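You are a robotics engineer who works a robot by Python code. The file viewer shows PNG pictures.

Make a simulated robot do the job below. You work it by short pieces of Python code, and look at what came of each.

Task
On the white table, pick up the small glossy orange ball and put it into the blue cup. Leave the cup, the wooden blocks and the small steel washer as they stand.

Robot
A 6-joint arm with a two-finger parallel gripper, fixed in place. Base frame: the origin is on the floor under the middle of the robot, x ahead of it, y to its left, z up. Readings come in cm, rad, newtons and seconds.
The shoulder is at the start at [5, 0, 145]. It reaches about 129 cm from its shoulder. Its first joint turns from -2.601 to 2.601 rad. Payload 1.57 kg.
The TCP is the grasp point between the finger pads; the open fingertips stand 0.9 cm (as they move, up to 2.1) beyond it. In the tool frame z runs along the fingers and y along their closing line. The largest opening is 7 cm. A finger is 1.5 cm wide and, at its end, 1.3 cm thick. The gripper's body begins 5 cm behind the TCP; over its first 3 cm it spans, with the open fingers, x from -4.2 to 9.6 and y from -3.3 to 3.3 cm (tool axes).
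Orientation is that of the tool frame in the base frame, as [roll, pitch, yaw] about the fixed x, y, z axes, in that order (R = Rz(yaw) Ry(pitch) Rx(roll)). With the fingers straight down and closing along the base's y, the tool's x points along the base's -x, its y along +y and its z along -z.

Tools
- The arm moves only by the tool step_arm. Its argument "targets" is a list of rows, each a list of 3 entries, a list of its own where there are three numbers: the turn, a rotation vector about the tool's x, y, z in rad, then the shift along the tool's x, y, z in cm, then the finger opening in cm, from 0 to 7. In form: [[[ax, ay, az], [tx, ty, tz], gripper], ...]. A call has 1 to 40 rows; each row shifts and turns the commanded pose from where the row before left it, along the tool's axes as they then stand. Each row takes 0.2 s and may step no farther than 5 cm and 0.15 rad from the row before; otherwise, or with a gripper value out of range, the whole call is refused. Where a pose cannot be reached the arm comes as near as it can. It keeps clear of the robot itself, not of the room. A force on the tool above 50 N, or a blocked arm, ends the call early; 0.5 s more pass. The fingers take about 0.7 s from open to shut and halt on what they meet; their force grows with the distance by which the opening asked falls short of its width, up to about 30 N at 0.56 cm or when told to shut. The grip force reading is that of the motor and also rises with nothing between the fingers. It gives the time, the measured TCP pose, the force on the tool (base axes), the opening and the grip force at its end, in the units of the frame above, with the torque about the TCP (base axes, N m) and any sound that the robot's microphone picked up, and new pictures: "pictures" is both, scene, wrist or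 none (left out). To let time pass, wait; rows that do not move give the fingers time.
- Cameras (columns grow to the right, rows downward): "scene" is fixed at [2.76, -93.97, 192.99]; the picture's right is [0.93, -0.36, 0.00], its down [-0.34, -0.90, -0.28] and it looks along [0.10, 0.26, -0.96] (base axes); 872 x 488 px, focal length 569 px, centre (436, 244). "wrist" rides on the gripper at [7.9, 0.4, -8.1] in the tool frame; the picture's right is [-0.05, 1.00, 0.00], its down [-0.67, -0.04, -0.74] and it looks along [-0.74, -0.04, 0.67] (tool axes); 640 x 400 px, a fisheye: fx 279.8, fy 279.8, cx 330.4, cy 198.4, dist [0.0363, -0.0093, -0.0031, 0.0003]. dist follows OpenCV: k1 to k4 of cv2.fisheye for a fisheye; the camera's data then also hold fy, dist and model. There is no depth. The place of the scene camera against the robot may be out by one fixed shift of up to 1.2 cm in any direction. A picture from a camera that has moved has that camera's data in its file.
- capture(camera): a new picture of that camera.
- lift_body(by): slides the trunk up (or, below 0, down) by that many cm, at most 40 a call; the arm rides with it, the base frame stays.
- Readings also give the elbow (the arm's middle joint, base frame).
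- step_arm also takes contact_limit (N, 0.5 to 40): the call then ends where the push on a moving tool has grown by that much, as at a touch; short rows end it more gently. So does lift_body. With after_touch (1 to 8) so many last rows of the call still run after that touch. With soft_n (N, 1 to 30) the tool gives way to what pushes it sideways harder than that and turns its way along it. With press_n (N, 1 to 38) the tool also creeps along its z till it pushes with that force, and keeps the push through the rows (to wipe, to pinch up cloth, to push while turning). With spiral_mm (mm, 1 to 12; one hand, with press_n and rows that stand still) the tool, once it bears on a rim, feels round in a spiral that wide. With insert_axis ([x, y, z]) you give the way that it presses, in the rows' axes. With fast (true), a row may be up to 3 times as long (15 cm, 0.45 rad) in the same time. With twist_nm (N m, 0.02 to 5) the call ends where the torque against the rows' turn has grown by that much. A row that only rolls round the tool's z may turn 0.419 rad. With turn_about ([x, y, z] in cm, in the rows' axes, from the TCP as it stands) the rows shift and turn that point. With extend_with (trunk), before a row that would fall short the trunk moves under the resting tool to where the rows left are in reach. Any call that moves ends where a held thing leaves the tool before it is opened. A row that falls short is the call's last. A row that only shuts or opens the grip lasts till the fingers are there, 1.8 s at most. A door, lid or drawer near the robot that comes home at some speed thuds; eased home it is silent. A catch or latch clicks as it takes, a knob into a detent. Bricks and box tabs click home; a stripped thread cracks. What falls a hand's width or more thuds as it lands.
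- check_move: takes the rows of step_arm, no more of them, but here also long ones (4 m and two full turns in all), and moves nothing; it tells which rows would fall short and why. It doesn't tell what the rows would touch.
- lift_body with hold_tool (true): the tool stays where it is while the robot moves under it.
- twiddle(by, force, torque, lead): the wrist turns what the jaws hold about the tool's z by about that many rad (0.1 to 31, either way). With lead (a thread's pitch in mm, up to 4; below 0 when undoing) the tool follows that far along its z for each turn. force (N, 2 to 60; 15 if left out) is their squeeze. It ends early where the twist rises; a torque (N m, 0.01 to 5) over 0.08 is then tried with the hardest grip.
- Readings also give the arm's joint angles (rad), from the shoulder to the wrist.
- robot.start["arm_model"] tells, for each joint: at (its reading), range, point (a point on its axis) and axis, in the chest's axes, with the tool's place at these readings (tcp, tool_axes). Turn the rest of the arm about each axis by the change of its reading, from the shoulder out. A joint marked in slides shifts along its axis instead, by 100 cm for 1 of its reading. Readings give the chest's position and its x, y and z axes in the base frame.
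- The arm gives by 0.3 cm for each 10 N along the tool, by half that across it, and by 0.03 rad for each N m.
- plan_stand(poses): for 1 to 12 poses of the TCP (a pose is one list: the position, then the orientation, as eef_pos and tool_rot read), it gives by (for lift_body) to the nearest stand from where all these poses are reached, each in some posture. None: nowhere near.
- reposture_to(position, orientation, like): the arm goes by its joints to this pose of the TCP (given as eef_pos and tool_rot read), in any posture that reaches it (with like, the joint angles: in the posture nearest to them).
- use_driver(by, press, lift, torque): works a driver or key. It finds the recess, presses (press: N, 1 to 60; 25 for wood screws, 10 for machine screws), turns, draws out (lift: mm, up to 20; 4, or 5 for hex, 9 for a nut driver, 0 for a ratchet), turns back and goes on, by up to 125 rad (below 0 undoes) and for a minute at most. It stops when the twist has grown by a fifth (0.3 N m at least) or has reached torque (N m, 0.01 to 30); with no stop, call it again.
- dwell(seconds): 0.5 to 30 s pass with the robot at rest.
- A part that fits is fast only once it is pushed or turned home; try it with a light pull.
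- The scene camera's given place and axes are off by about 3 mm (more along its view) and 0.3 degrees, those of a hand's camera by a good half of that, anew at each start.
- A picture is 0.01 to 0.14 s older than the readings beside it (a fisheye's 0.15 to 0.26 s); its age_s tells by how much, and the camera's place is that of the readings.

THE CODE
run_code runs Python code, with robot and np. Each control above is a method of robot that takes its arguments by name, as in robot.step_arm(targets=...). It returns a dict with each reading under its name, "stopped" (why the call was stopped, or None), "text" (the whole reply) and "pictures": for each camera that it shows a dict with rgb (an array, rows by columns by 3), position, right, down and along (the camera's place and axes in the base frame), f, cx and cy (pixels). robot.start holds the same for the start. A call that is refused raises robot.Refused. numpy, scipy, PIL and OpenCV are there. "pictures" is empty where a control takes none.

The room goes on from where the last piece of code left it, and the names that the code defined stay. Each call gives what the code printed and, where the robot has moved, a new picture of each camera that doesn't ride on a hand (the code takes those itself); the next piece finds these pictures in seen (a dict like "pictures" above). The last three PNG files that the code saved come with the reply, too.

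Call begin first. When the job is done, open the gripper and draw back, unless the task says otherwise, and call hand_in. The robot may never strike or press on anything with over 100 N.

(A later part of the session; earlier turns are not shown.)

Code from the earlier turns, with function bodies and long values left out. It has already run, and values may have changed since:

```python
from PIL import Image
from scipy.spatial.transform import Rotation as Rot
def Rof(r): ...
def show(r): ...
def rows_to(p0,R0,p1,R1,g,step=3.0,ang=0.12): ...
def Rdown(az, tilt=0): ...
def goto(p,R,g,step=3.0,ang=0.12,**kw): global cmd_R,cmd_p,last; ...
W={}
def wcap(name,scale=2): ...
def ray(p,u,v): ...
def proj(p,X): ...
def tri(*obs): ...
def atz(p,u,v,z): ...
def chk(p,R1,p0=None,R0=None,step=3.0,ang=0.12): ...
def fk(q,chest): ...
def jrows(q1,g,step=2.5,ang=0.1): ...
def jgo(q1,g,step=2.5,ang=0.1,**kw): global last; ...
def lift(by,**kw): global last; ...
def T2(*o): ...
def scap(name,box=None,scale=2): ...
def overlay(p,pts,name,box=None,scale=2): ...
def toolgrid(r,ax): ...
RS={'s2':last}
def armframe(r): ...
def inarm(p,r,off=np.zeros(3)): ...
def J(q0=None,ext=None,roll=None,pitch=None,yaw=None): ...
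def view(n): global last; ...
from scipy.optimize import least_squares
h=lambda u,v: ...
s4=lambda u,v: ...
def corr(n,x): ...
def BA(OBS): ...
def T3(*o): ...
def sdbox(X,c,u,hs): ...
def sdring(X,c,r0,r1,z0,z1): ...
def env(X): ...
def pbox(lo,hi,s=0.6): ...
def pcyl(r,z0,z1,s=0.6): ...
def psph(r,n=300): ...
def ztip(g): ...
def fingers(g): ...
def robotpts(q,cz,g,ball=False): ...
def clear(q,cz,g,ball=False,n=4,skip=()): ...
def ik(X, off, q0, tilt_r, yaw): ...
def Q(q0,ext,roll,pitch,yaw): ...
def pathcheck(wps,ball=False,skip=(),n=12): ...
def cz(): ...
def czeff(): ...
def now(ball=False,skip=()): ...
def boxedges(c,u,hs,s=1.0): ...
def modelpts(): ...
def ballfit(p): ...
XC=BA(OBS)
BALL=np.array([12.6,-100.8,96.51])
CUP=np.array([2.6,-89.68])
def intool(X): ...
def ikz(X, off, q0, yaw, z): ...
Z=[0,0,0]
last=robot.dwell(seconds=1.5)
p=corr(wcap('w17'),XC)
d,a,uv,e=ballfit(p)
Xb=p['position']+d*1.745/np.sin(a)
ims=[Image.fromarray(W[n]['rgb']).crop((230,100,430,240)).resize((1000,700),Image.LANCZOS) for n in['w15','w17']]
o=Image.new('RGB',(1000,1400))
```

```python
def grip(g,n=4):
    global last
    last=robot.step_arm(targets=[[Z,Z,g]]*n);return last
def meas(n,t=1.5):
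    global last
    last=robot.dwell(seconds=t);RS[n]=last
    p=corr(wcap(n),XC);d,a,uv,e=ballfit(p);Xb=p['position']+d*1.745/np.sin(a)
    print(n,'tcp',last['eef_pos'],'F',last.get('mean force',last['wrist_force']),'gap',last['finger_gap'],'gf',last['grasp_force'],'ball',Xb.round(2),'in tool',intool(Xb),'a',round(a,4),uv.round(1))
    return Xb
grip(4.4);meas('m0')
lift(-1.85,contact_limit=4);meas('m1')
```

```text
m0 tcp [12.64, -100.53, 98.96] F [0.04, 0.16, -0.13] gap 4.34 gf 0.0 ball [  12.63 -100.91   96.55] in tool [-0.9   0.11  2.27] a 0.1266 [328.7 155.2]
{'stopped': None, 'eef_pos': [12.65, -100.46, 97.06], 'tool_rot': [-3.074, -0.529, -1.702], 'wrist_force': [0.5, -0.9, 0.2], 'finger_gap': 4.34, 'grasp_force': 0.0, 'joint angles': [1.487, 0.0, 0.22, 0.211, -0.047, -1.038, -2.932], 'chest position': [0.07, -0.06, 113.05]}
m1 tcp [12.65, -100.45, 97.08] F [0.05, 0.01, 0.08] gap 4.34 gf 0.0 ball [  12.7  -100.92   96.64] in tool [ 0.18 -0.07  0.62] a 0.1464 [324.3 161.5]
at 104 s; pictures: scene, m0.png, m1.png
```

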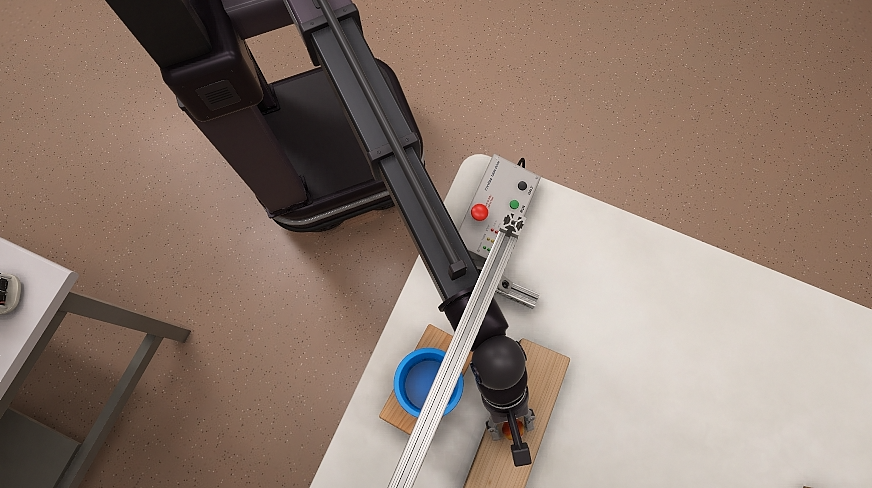

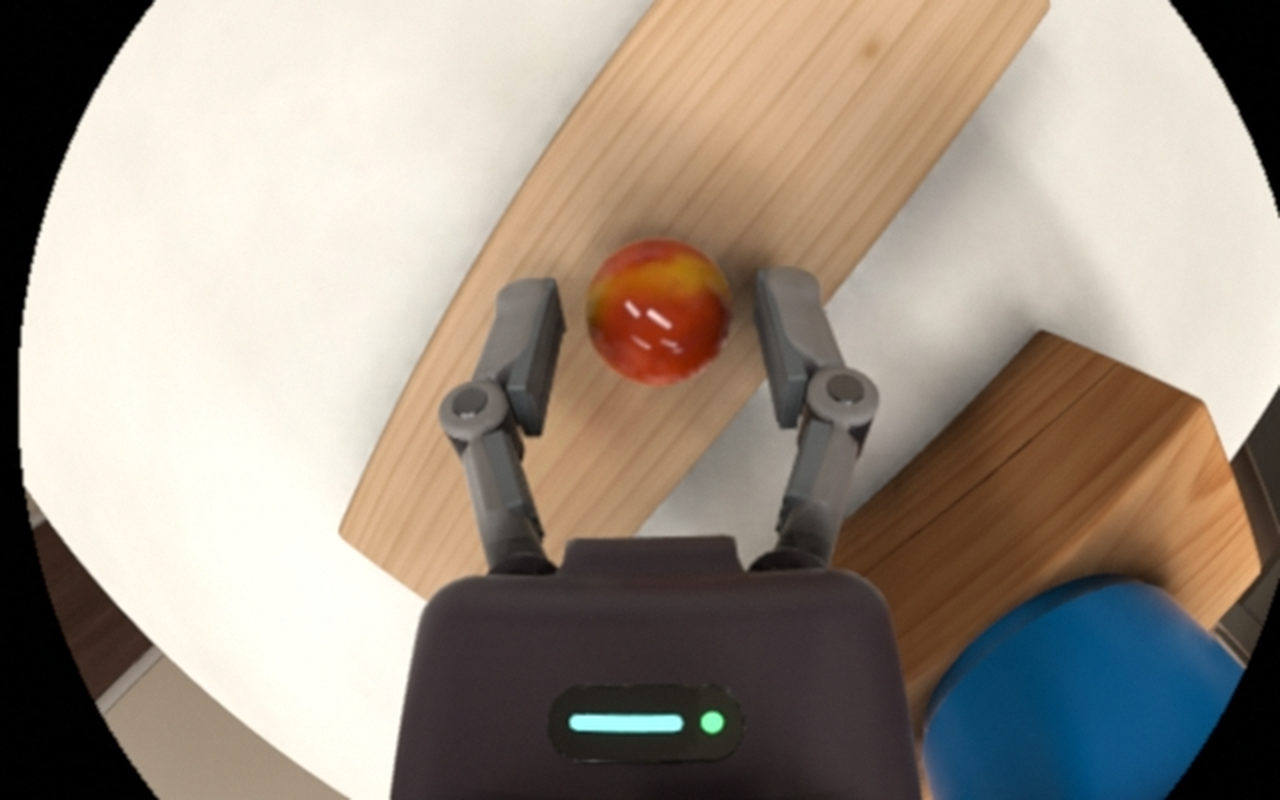

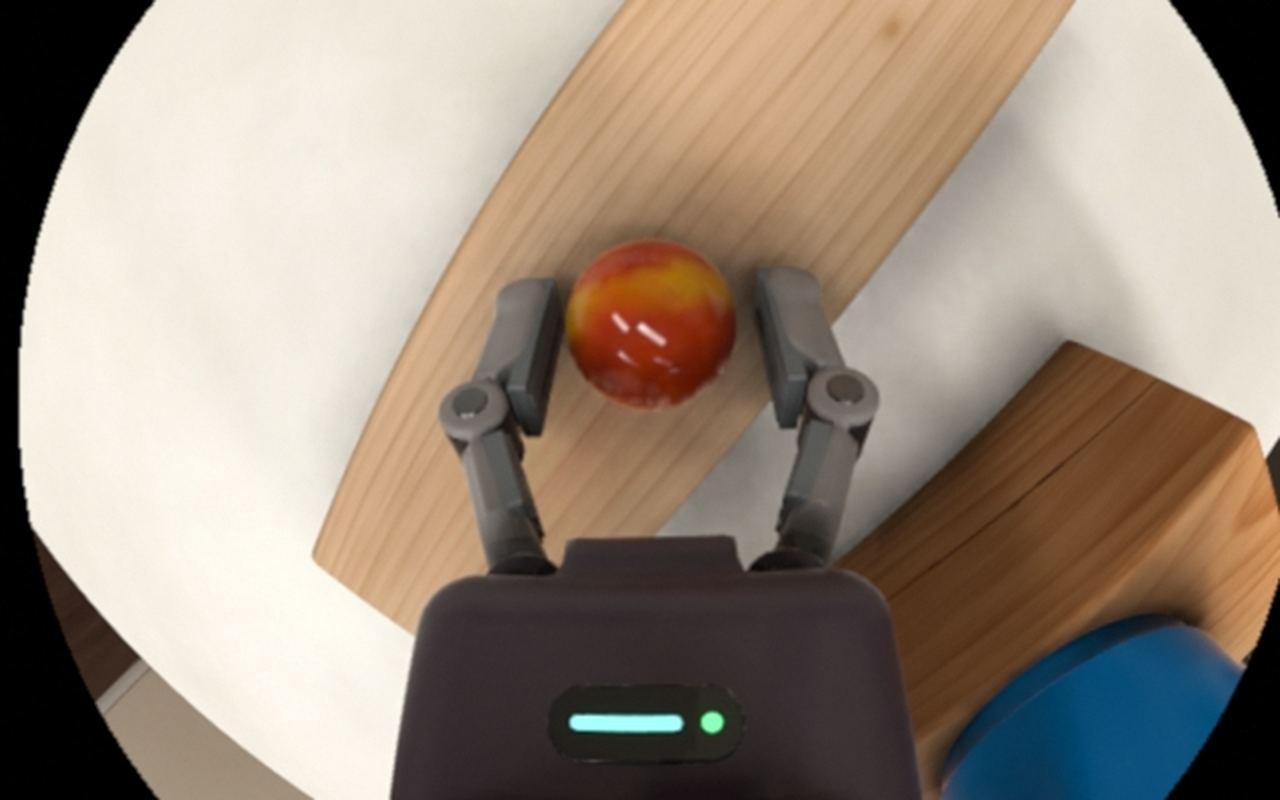

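```python
grip(3.8,2);grip(2.4,5);meas('m2',3)
lift(0.5,contact_limit=8);meas('m3',3);meas('m4',3)
```

```text
m2 tcp [12.69, -100.49, 97.09] F [-0.03, -0.69, 2.05] gap 3.5 gf 29.0 ball [  12.61 -100.93   96.39] in tool [0.03 0.08 0.82] a 0.1434 [328.2 160.6]
{'stopped': None, 'eef_pos': [12.57, -100.43, 97.45], 'tool_rot': [-3.074, -0.528, -1.702], 'wrist_force': [0.0, 0.5, -0.9], 'finger_gap': 3.5, 'grasp_force': 29.2, 'joint angles': [1.487, 0.0, 0.22, 0.213, -0.045, -1.04, -2.932], 'chest position': [-0.06, 0.02, 113.46]}
m3 tcp [12.56, -100.44, 97.44] F [0.04, 0.07, -0.48] gap 3.5 gf 29.3 ball [  12.67 -100.91   96.6 ] in tool [-0.03 -0.11  0.96] a 0.1427 [329.  160.8]
m4 tcp [12.56, -100.44, 97.44] F [-0.12, 0.09, -0.67] gap 3.5 gf 28.9 ball [  12.67 -100.91   96.55] in tool [-0.06 -0.1   1.01] a 0.1421 [329.  160.5]
at 116 s; pictures: scene, m2.png, m3.png, m4.png
```

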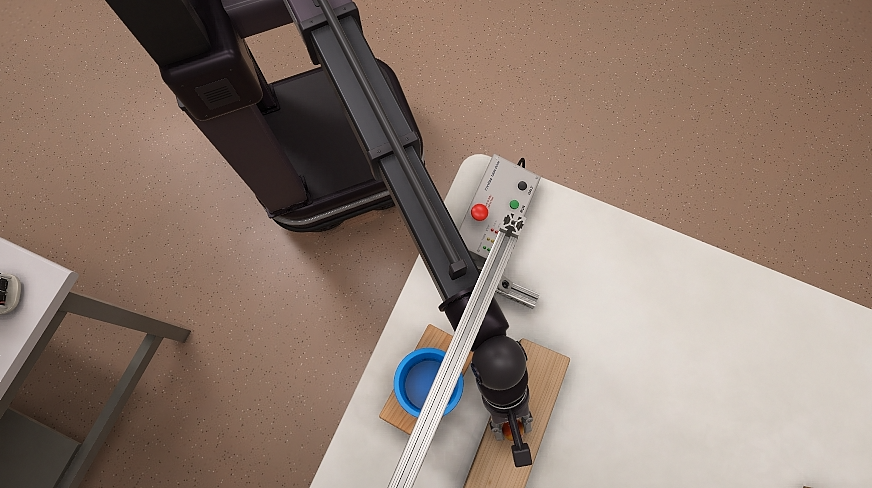

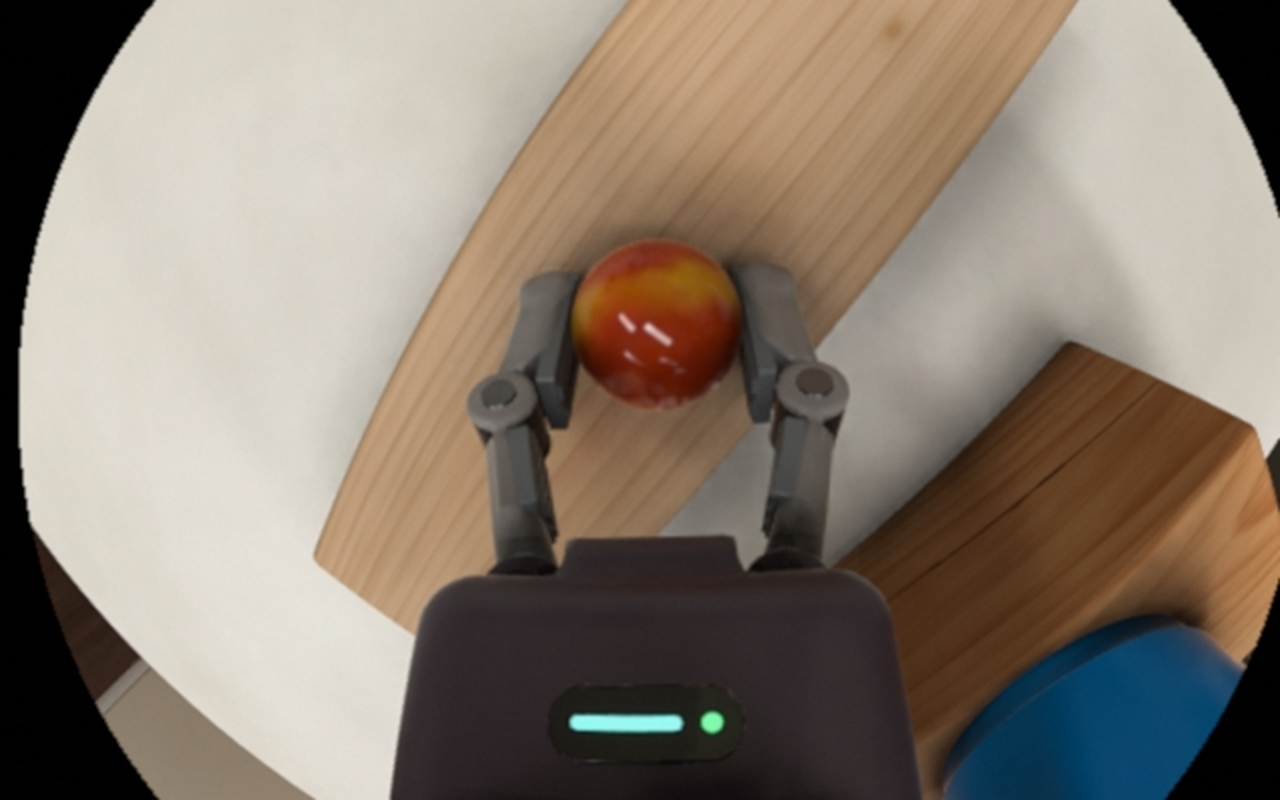

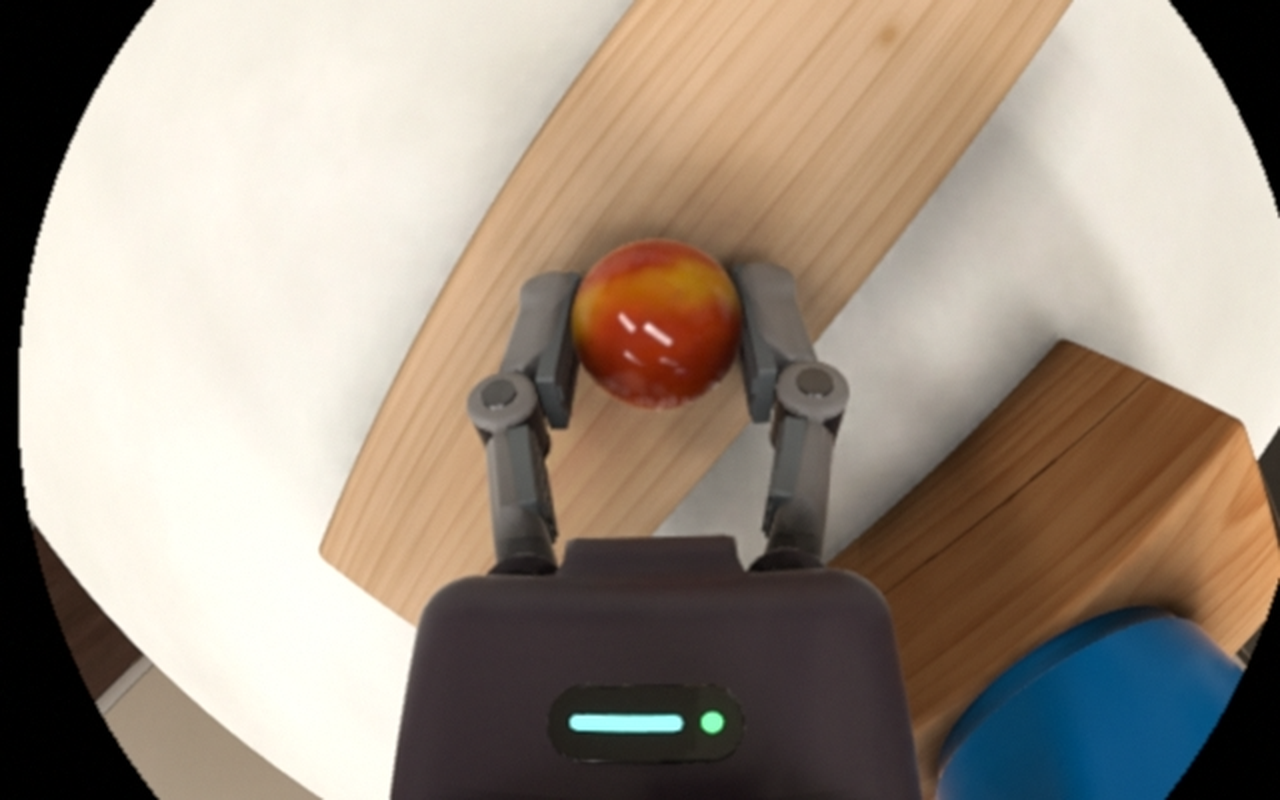

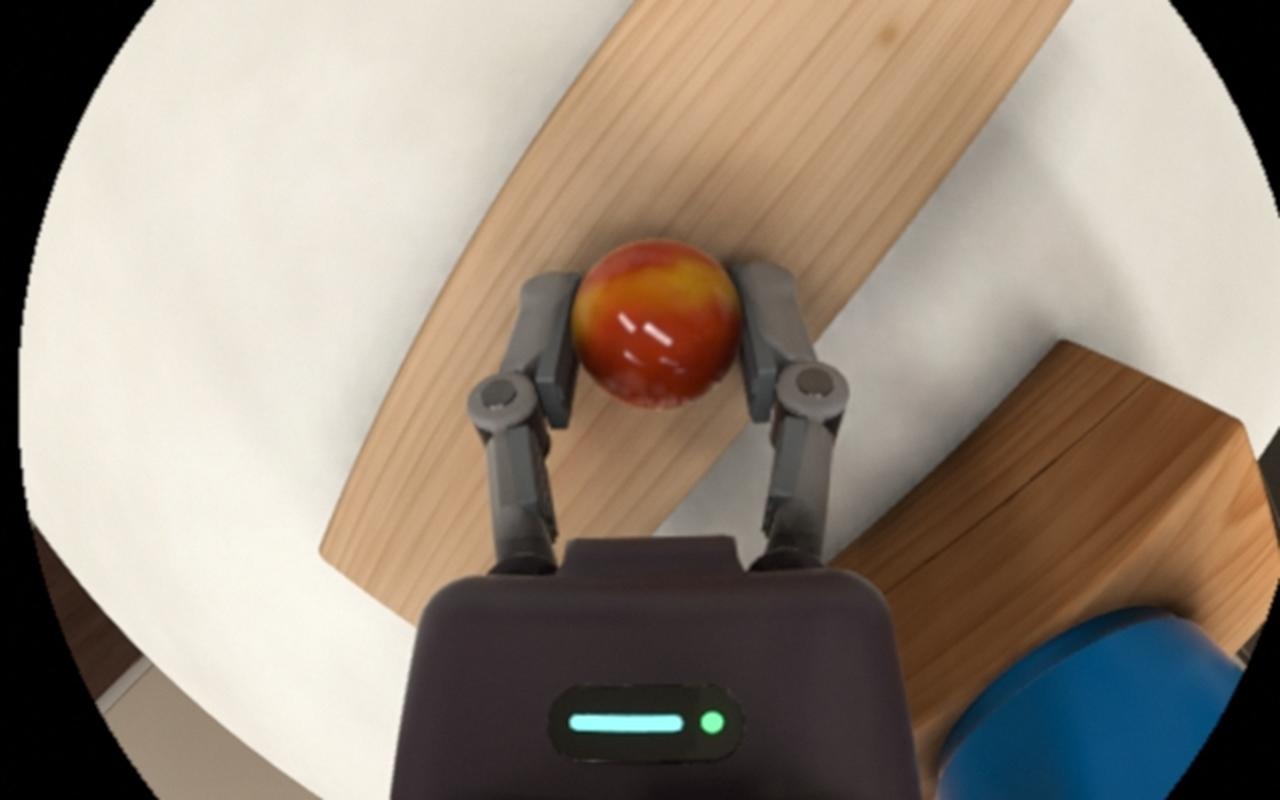

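```python
from scipy.ndimage import map_coordinates,gaussian_filter
def fine(p,c0=(328.5,161.5),r0=41):
    im=p['rgb'].astype(float);ch=gaussian_filter((im[...,0]-im[...,2])/(im.sum(2)+20),0.7);pts=[]
    for t in np.radians(list(range(35,146,4))+list(range(215,326,4))):
        rr=np.arange(r0-9,r0+7,0.1);v=map_coordinates(ch,[c0[1]+rr*np.sin(t),c0[0]+rr*np.cos(t)],order=3);g=-np.gradient(v);i=g.argmax()
        pts.append((c0[0]+rr[i]*np.cos(t),c0[1]+rr[i]*np.sin(t)))
    pts=np.array(pts);s=least_squares(lambda x:np.hypot(*(pts-x[:2]).T)-x[2],[*c0,r0],loss='cauchy',f_scale=0.4)
    return s.x.round(2),round(float(np.median(abs(s.fun))),2)
G=2.4
lift(0.4,contact_limit=8);meas('m5',2);meas('m6',8)
for n in['w15','m1','m2','m3','m4','m5','m6']:print(n,fine(W[n]))
```

```text
{'stopped': None, 'eef_pos': [12.6, -100.34, 97.79], 'tool_rot': [-3.074, -0.529, -1.702], 'wrist_force': [-0.3, -0.4, -0.6], 'finger_gap': 3.5, 'grasp_force': 29.0, 'joint angles': [1.487, 0.0, 0.22, 0.211, -0.047, -1.038, -2.932], 'chest position': [0.02, 0.01, 113.83]}
m5 tcp [12.63, -100.38, 97.92] F [0.18, 0.0, -0.78] gap 3.5 gf 29.3 ball [  12.51 -100.86   97.05] in tool [-0.02  0.12  0.99] a 0.1431 [329.4 160.9]
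m6 tcp [12.63, -100.38, 97.92] F [0.01, 0.01, -0.67] gap 3.5 gf 29.0 ball [  12.52 -100.85   97.07] in tool [-0.01  0.12  0.97] a 0.1433 [329.2 161. ]
w15 (array([327.84, 161.9 ,  40.79]), 0.59)
m1 (array([324.85, 161.69,  41.59]), 0.28)
m2 (array([327.8 , 160.93,  40.7 ]), 0.46)
m3 (array([327.44, 160.88,  40.61]), 0.78)
m4 (array([327.62, 160.87,  40.6 ]), 0.69)
m5 (array([327.62, 161.36,  41.11]), 0.46)
m6 (array([327.57, 161.41,  41.21]), 0.49)
at 127 s; pictures: scene, m5.png, m6.png
```

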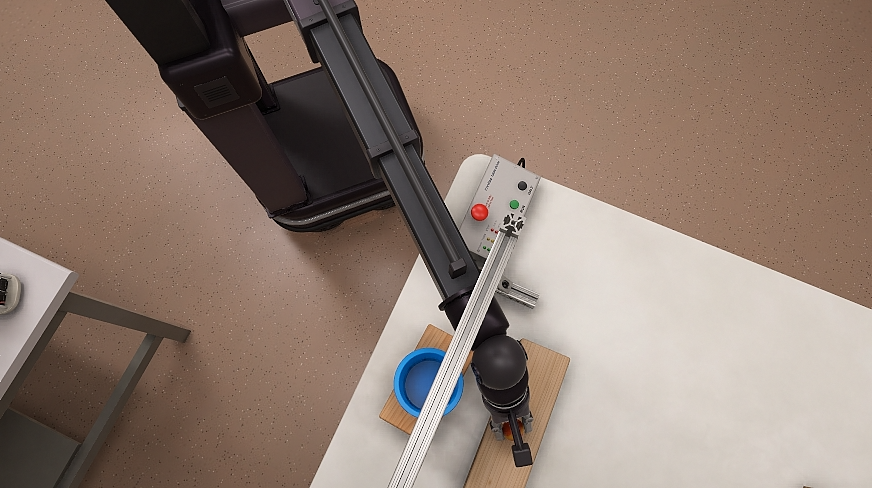

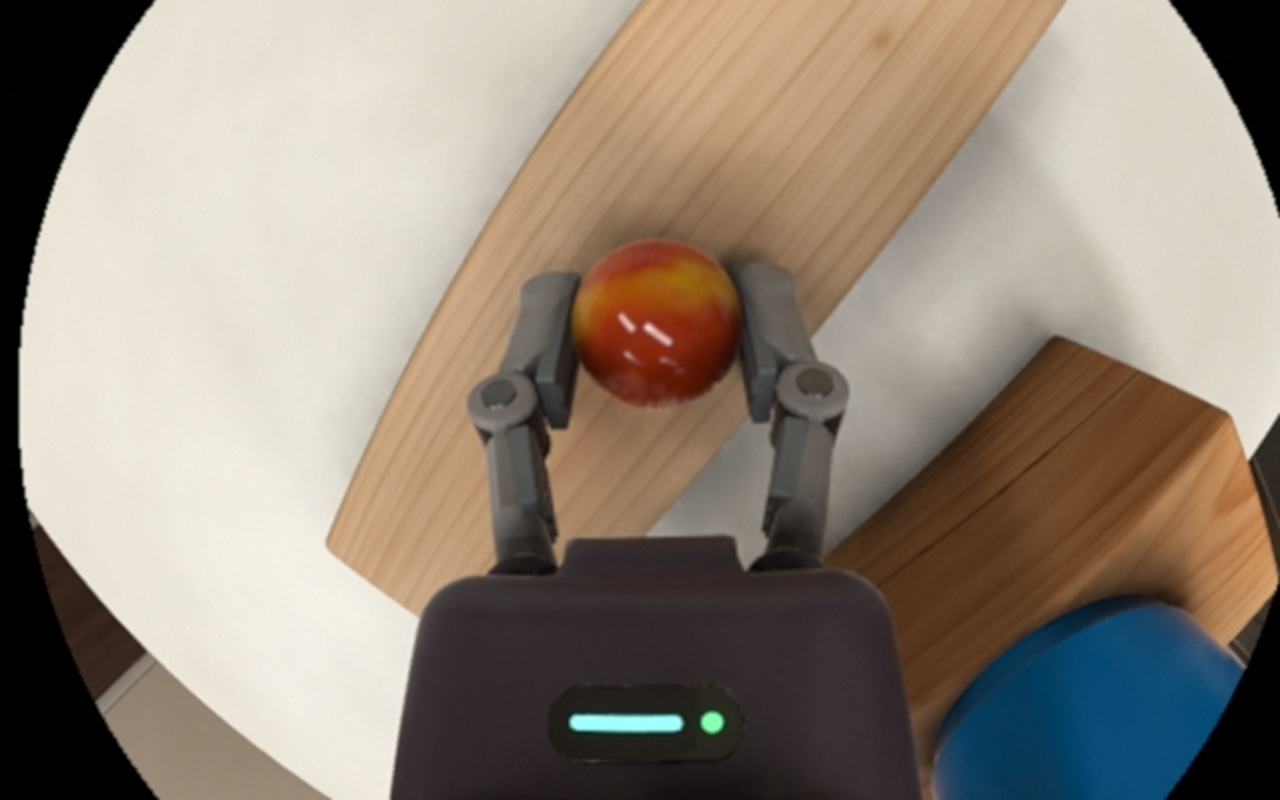

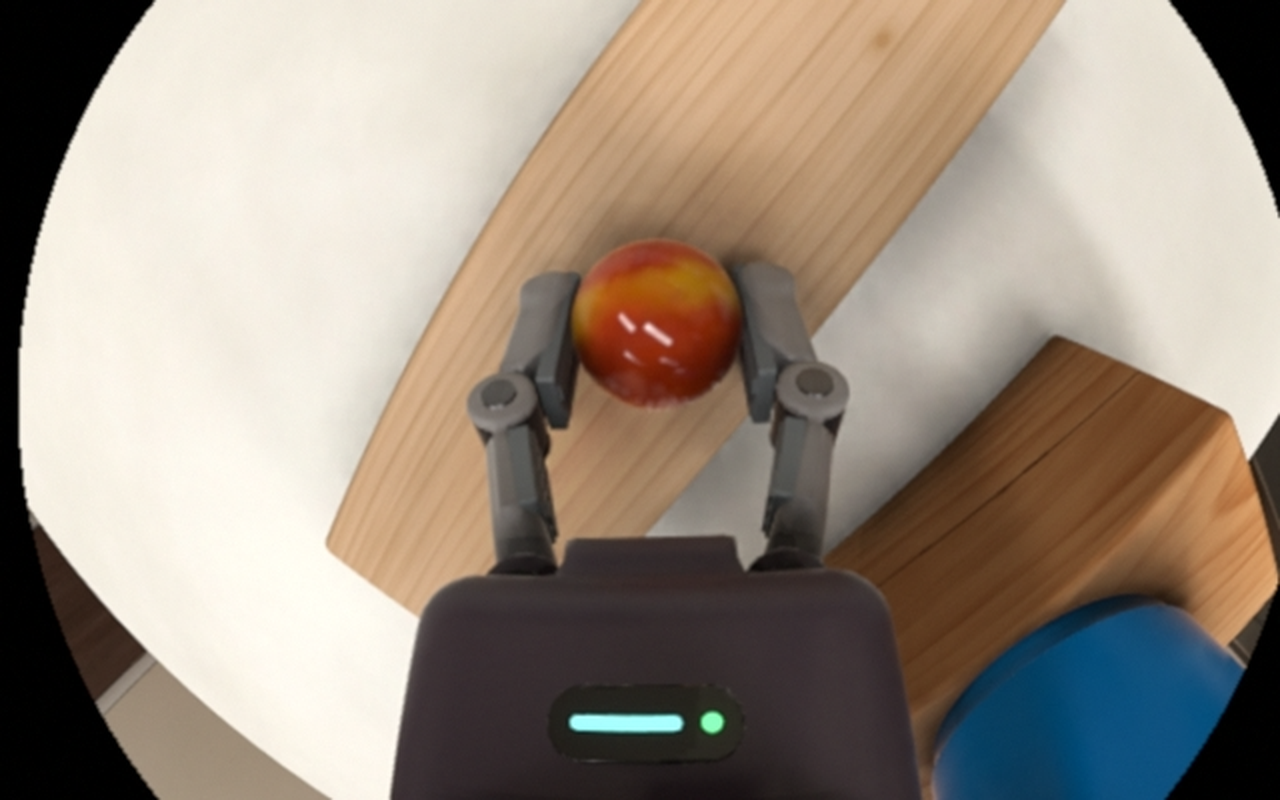

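```python
HELD=np.array([0,0,0.7])
z=114.9;g=3.5
wp=[(np.array(last['joint angles']),czeff(),g),(np.array(last['joint angles']),z,g),(Q(1.492,42,-0.05,-0.75,-2.3),z,g),(Q(1.5,41.3,-0.03,-0.45,-1.57),z,g),(Q(1.515,40.5,0,-0.14,-1.57),z,g),(Q(1.52,14,0,-0.14,-1.57),z,g)]
pathcheck(wp,ball=True)
from scipy.optimize import minimize
def ikfull(X,roll,pitch,yaw):
    s=least_squares(lambda x:(lambda P,R:P+R@HELD-X)(*fk(Q(x[0],x[1],roll,pitch,yaw),[0,0,x[2]])),[1.6,36,120]).x
    return Q(s[0],s[1],roll,pitch,yaw),s[2]
def score(q,z,g=4.4):
    c=clear(q,z,g,True,n=8);return min(d-(0.8 if e=='rail' else 0) for d,k,e in c),c[:4]
for yaw in[-1.57,-0.8]:
  for zb in[102.8,103.6]:
    def f(x):
        q,z=ikfull(np.array([CUP[0]+x[0],CUP[1]+x[1],zb]),x[2]/10,-np.pi/2+x[3]/10,yaw);return -score(q,z)[0]
    s=minimize(f,[0.3,-0.3,1.2,1.8],method='Nelder-Mead',options=dict(maxfev=90,initial_simplex=np.array([0.3,-0.3,1.2,1.8])+np.vstack([np.zeros(4),np.diag([-.5,.5,-1.5,.7])])));x=s.x
    q,z=ikfull(np.array([CUP[0]+x[0],CUP[1]+x[1],zb]),x[2]/10,-np.pi/2+x[3]/10,yaw);print(yaw,zb,x.round(2),q.round(3),round(z,1),score(q,z))
```

```text
to [  12.7 -100.3   98.9] [((1.12, np.float64(0.0)), ('ball', 'plank')), ((1.18, np.float64(0.0)), ('fing', 'plank')), ((1.79, np.float64(0.0)), ('holder', 'rail')), ((2.07, np.float64(0.0)), ('yoke', 'cup'))]
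to [  12.6 -103.4  102.2] [((1.79, np.float64(0.0)), ('holder', 'rail')), ((2.1, np.float64(0.0)), ('ball', 'plank')), ((2.13, np.float64(0.0)), ('tube', 'gus')), ((2.16, np.float64(0.0)), ('fing', 'plank'))]
to [  12.3 -105.8  106.8] [((2.24, np.float64(0.0)), ('fore', 'gus')), ((2.31, np.float64(0.0)), ('tube', 'gus')), ((2.51, np.float64(0.0)), ('tube', 'gus2')), ((2.52, np.float64(0.0)), ('fore', 'gus2'))]
to [  11.  -106.8  112.3] [((2.65, np.float64(0.0)), ('fore', 'gus')), ((2.74, np.float64(0.0)), ('tube', 'gus')), ((2.79, np.float64(0.0)), ('cam', 'cup')), ((2.85, np.float64(0.0)), ('fore', 'gus2'))]
to [  9.1 -80.3 112.3] [((2.1, np.float64(0.73)), ('fing', 'cup')), ((2.53, np.float64(0.45)), ('body', 'cup')), ((3.07, np.float64(0.27)), ('yoke', 'cup')), ((3.19, np.float64(0.0)), ('fore', 'rail'))]
-1.57 102.8 [-0.01 -0.4   1.41  1.49] [ 1.628  0.     0.196  0.196  0.141 -1.422 -1.57 ] 121.7 (-0.09, [(-0.09, 'fing', 'cup'), (0.52, 'body', 'cup'), (0.77, 'ball', 'cup'), (0.78, 'yoke', 'rail')])
-1.57 103.6 [-0.03 -0.42  1.44  1.59] [ 1.628  0.     0.195  0.195  0.144 -1.411 -1.57 ] 122.4 (-0.1, [(-0.1, 'fing', 'cup'), (0.81, 'yoke', 'rail'), (1.03, 'wrist', 'rail'), (1.27, 'body', 'cup')])
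-0.8 102.8 [ 0.25 -0.27  1.51  1.51] [ 1.627  0.     0.195  0.195  0.151 -1.42  -0.8  ] 121.7 (-0.03, [(-0.03, 'fing', 'cup'), (0.75, 'ball', 'cup'), (0.83, 'body', 'cup'), (0.85, 'yoke', 'rail')])
-0.8 103.6 [ 0.19 -0.29  1.46  1.68] [ 1.626  0.     0.194  0.194  0.146 -1.403 -0.8  ] 122.4 (-0.04, [(-0.04, 'fing', 'cup'), (0.85, 'yoke', 'rail'), (1.09, 'wrist', 'rail'), (1.54, 'body', 'cup')])
at 127 s; pictures: none, as the robot has not moved
```

```python
def erows(q1,g,step=0.45,ang=0.05):
    q0=np.array(last['joint angles']);q1=np.array(q1,float);c=last['chest position']
    for n in range(3,41):
        w=np.minimum(1,np.minimum(np.arange(n)+1,n-np.arange(n))/3.5);s=np.r_[0,np.cumsum(w)/w.sum()]
        ps=[fk(q0+(q1-q0)*t,c) for t in s]
        rows=[[list(map(float,Rot.from_matrix(a[1].T@b[1]).as_rotvec())),list(map(float,a[1].T@(b[0]-a[0]))),float(g)] for a,b in zip(ps,ps[1:])]
        if max(np.linalg.norm(r[0]) for r in rows)<=ang and max(np.linalg.norm(r[1]) for r in rows)<=step: break
    return rows
def ego(q1,g,step=0.45,ang=0.05,lim=4):
    global last
    last=robot.step_arm(targets=erows(q1,g,step,ang),contact_limit=lim);show(last)
    if 'out of reach' in last['text'] or last['stopped']: print(last['text'])
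    return last['stopped'] is None
def held(n):
    global last
    last=robot.dwell(seconds=0.8);RS[n]=last;p=wcap(n);f=fine(p);print(n,f,last['finger_gap'],last['grasp_force'],last.get('mean force'))
    return abs(f[0][1]-161)<2.5 and last['finger_gap']>3.45
lift(1.0,contact_limit=8);now(True)
ok=held('h0')
if ok: ok=ego(Q(1.492,42,-0.05,-0.75,-2.3),G) and held('h1');now(True)
if ok: ok=ego(Q(1.5,41.3,-0.03,-0.45,-1.57),G) and held('h2');now(True)
print(ok)
```

```text
{'stopped': None, 'eef_pos': [12.69, -100.51, 98.79], 'tool_rot': [-3.074, -0.529, -1.702], 'wrist_force': [-0.1, 0.5, 0.1], 'finger_gap': 3.5, 'grasp_force': 29.0, 'joint angles': [1.487, 0.0, 0.22, 0.213, -0.047, -1.038, -2.932], 'chest position': [-0.03, -0.02, 114.92]}
czeff 114.79 [(1.63, 'holder', 'rail'), (1.99, 'ball', 'plank'), (2.05, 'fing', 'plank'), (2.23, 'tube', 'gus')]
h0 (array([329.89, 160.25,  39.46]), 0.61) 3.5 29.1 [-0.24, -0.02, -0.34]
{'stopped': None, 'eef_pos': [12.54, -103.23, 102.14], 'tool_rot': [-2.497, -0.556, -2.502], 'wrist_force': [0.2, 0.2, -0.5], 'finger_gap': 3.5, 'grasp_force': 29.5, 'joint angles': [1.491, 0.0, 0.213, 0.206, -0.059, -0.747, -2.295], 'chest position': [-0.04, -0.02, 114.91]}
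h1 (array([329.91, 161.37,  39.92]), 0.64) 3.5 28.7 [-0.05, -0.06, -0.85]
czeff 114.76 [(2.29, 'fore', 'gus'), (2.38, 'tube', 'gus'), (2.5, 'tube', 'gus2'), (2.53, 'fore', 'gus2')]
{'stopped': None, 'eef_pos': [12.23, -105.79, 106.89], 'tool_rot': [-2.021, -0.03, -3.071], 'wrist_force': [0.3, 0.0, -1.2], 'finger_gap': 3.5, 'grasp_force': 29.1, 'joint angles': [1.499, 0.0, 0.209, 0.202, -0.031, -0.45, -1.569], 'chest position': [-0.03, -0.02, 114.91]}
h2 (array([326.99, 161.5 ,  40.58]), 0.59) 3.5 29.2 [-0.03, 0.14, -0.51]
czeff 114.96 [(2.55, 'fore', 'gus'), (2.68, 'tube', 'gus'), (2.71, 'fore', 'postA'), (2.74, 'fore', 'gus2')]
True
at 139 s; pictures: scene, h0.png, h1.png, h2.png
```

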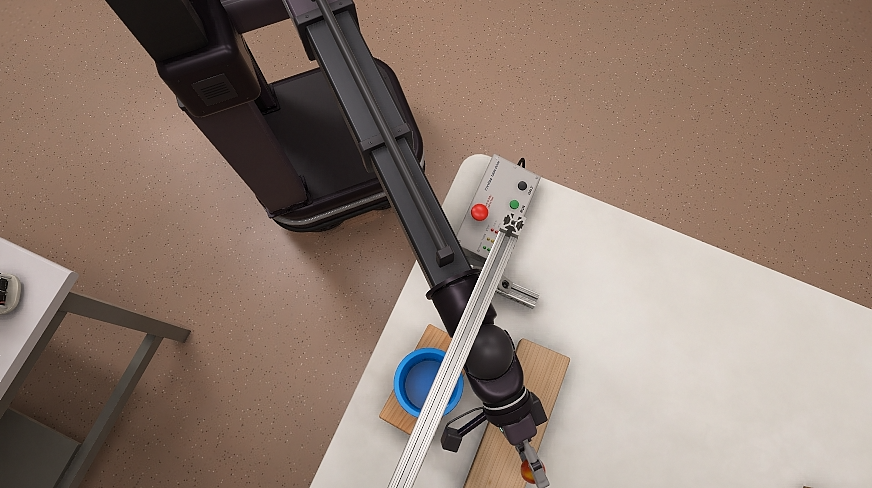

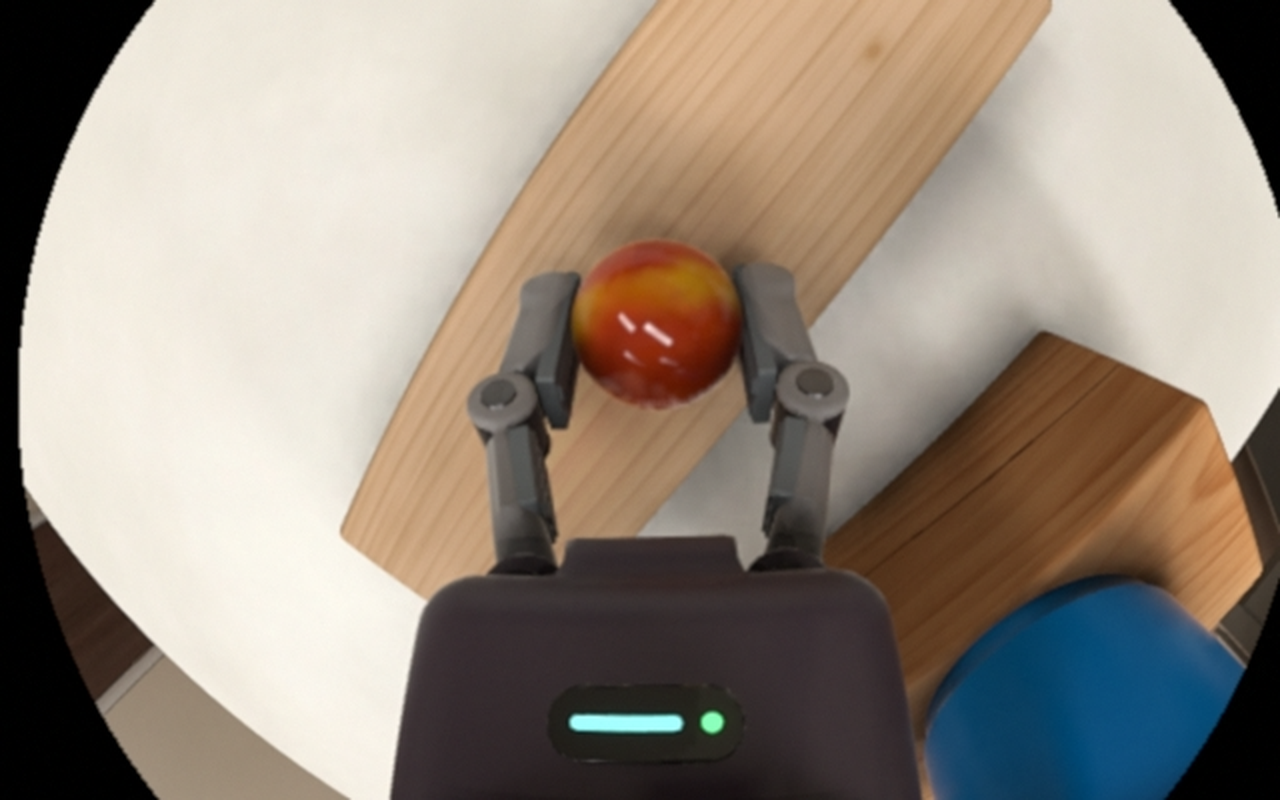

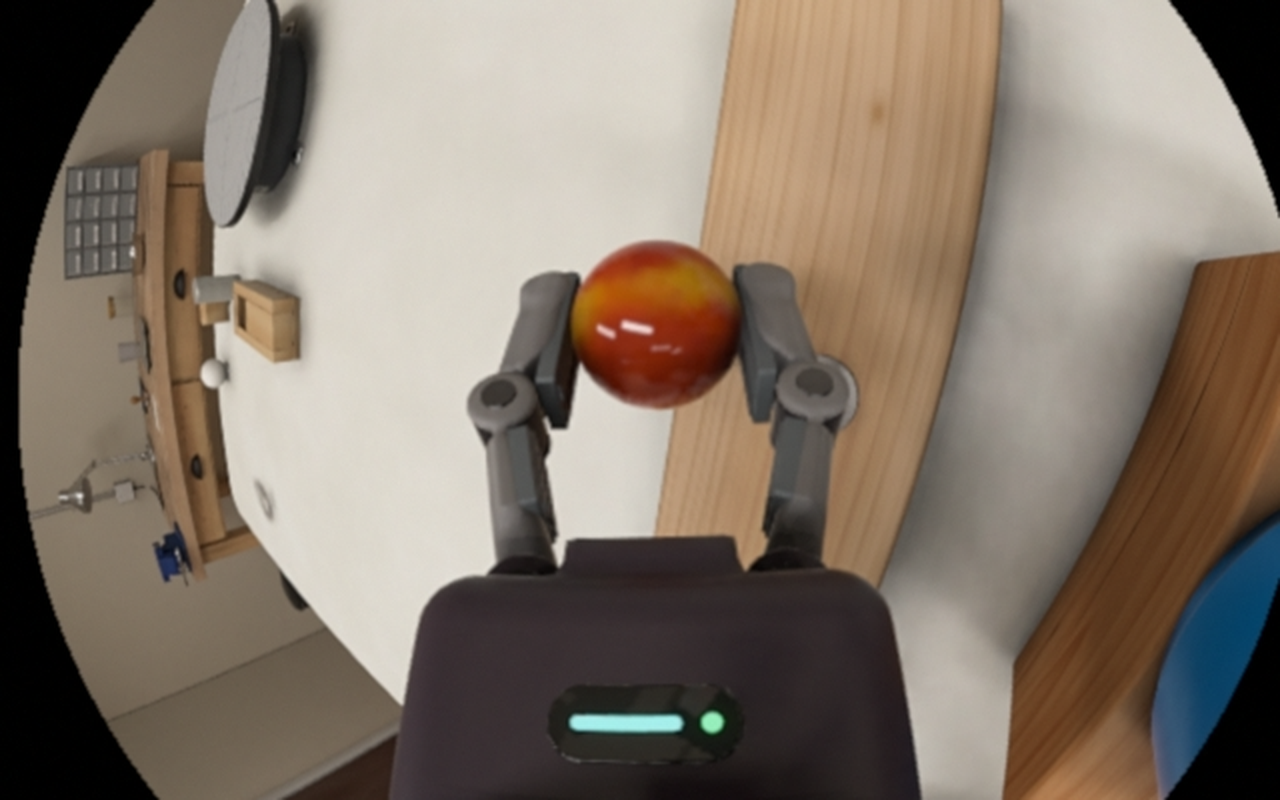

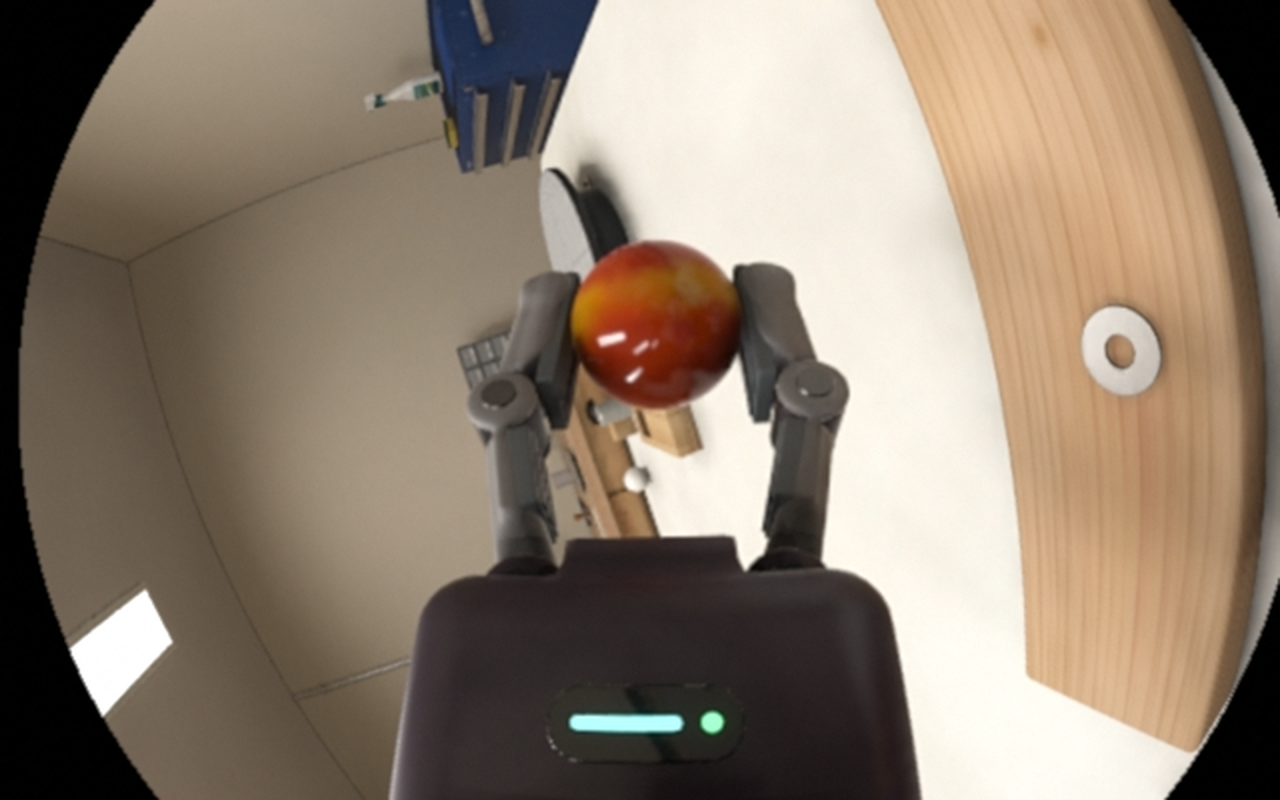

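```python
def ikc(X,z,roll,yaw):
    s=least_squares(lambda x:(lambda P,R:P+R@HELD-X)(*fk(Q(x[0],x[1],roll,x[2],yaw),[0,0,z])),[1.6,30,-0.7]).x
    return Q(s[0],s[1],roll,s[2],yaw)
z=czeff();qo=ikc(np.array([*CUP,112.7]),z,0,-1.57);print(qo)
wp=[(np.array(last['joint angles']),z,3.5),(Q(1.515,40.5,0,-0.12,-1.57),z,3.5),(Q(1.53,30,0,-0.12,-1.57),z,3.5),(qo,z,3.5)]
pathcheck(wp,ball=True)
ok=True
for i,(q,_,_) in enumerate(wp[1:]):
    if ok: ok=ego(q,G,step=0.5) and held('h%d'%(3+i));now(True)
print(ok)
```

```text
[ 1.59791359  0.          0.11264504  0.11264504  0.         -0.11841339
 -1.57      ]
to [  11.  -106.8  112.8] [((2.55, np.float64(0.0)), ('fore', 'gus')), ((2.68, np.float64(0.0)), ('tube', 'gus')), ((2.71, np.float64(0.0)), ('fore', 'postA')), ((2.74, np.float64(0.0)), ('fore', 'gus2'))]
to [  9.  -96.4 112.8] [((2.78, np.float64(1.0)), ('fing', 'cup')), ((2.85, np.float64(0.82)), ('body', 'cup')), ((3.06, np.float64(0.82)), ('yoke', 'cup')), ((3.12, np.float64(0.0)), ('fore', 'rail'))]
to [  2.6 -89.  112.8] [((2.22, np.float64(0.27)), ('fing', 'cup')), ((2.85, np.float64(0.0)), ('body', 'cup')), ((3.07, np.float64(0.09)), ('yoke', 'cup')), ((3.68, np.float64(0.45)), ('ball', 'cup'))]
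{'stopped': None, 'eef_pos': [10.66, -106.93, 112.61], 'tool_rot': [-1.689, 0.005, -3.089], 'wrist_force': [0.6, 0.0, 0.1], 'finger_gap': 3.5, 'grasp_force': 28.9, 'joint angles': [1.517, 0.0, 0.208, 0.199, -0.009, -0.119, -1.559], 'chest position': [-0.03, -0.03, 114.97]}
h3 (array([327.4 , 161.48,  41.07]), 0.29) 3.5 29.0 [0.01, 0.1, -0.96]
czeff 114.81 [(3.28, 'fore', 'rail'), (3.38, 'wrist', 'rail'), (3.4, 'yoke', 'rail'), (3.7, 'fore', 'gus')]
{'stopped': None, 'eef_pos': [8.84, -96.37, 112.68], 'tool_rot': [-1.695, 0.006, -3.095], 'wrist_force': [-0.4, -1.1, 0.4], 'finger_gap': 3.5, 'grasp_force': 29.0, 'joint angles': [1.531, 0.0, 0.154, 0.147, 0.042, -0.122, -1.609], 'chest position': [-0.04, -0.02, 114.97]}
h4 (array([327.07, 161.53,  40.92]), 0.26) 3.5 29.0 [0.23, 0.22, -0.67]
czeff 114.94 [(2.76, 'fing', 'cup'), (2.79, 'body', 'cup'), (3.04, 'yoke', 'cup'), (3.94, 'yoke', 'rail')]
{'stopped': None, 'eef_pos': [2.65, -89.11, 112.64], 'tool_rot': [-1.693, 0.0, 3.117], 'wrist_force': [-0.4, -0.5, -0.8], 'finger_gap': 3.5, 'grasp_force': 29.3, 'joint angles': [1.597, 0.0, 0.115, 0.108, -0.012, -0.12, -1.559], 'chest position': [-0.04, -0.02, 114.97]}
h5 (array([326.87, 161.45,  40.71]), 0.35) 3.5 28.8 [0.16, 0.0, -0.29]
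czeff 114.86 [(2.29, 'fing', 'cup'), (2.95, 'body', 'cup'), (4.8, 'ball', 'cup'), (5.67, 'yoke', 'cup')]
True
at 155 s; pictures: scene, h3.png, h4.png, h5.png
```

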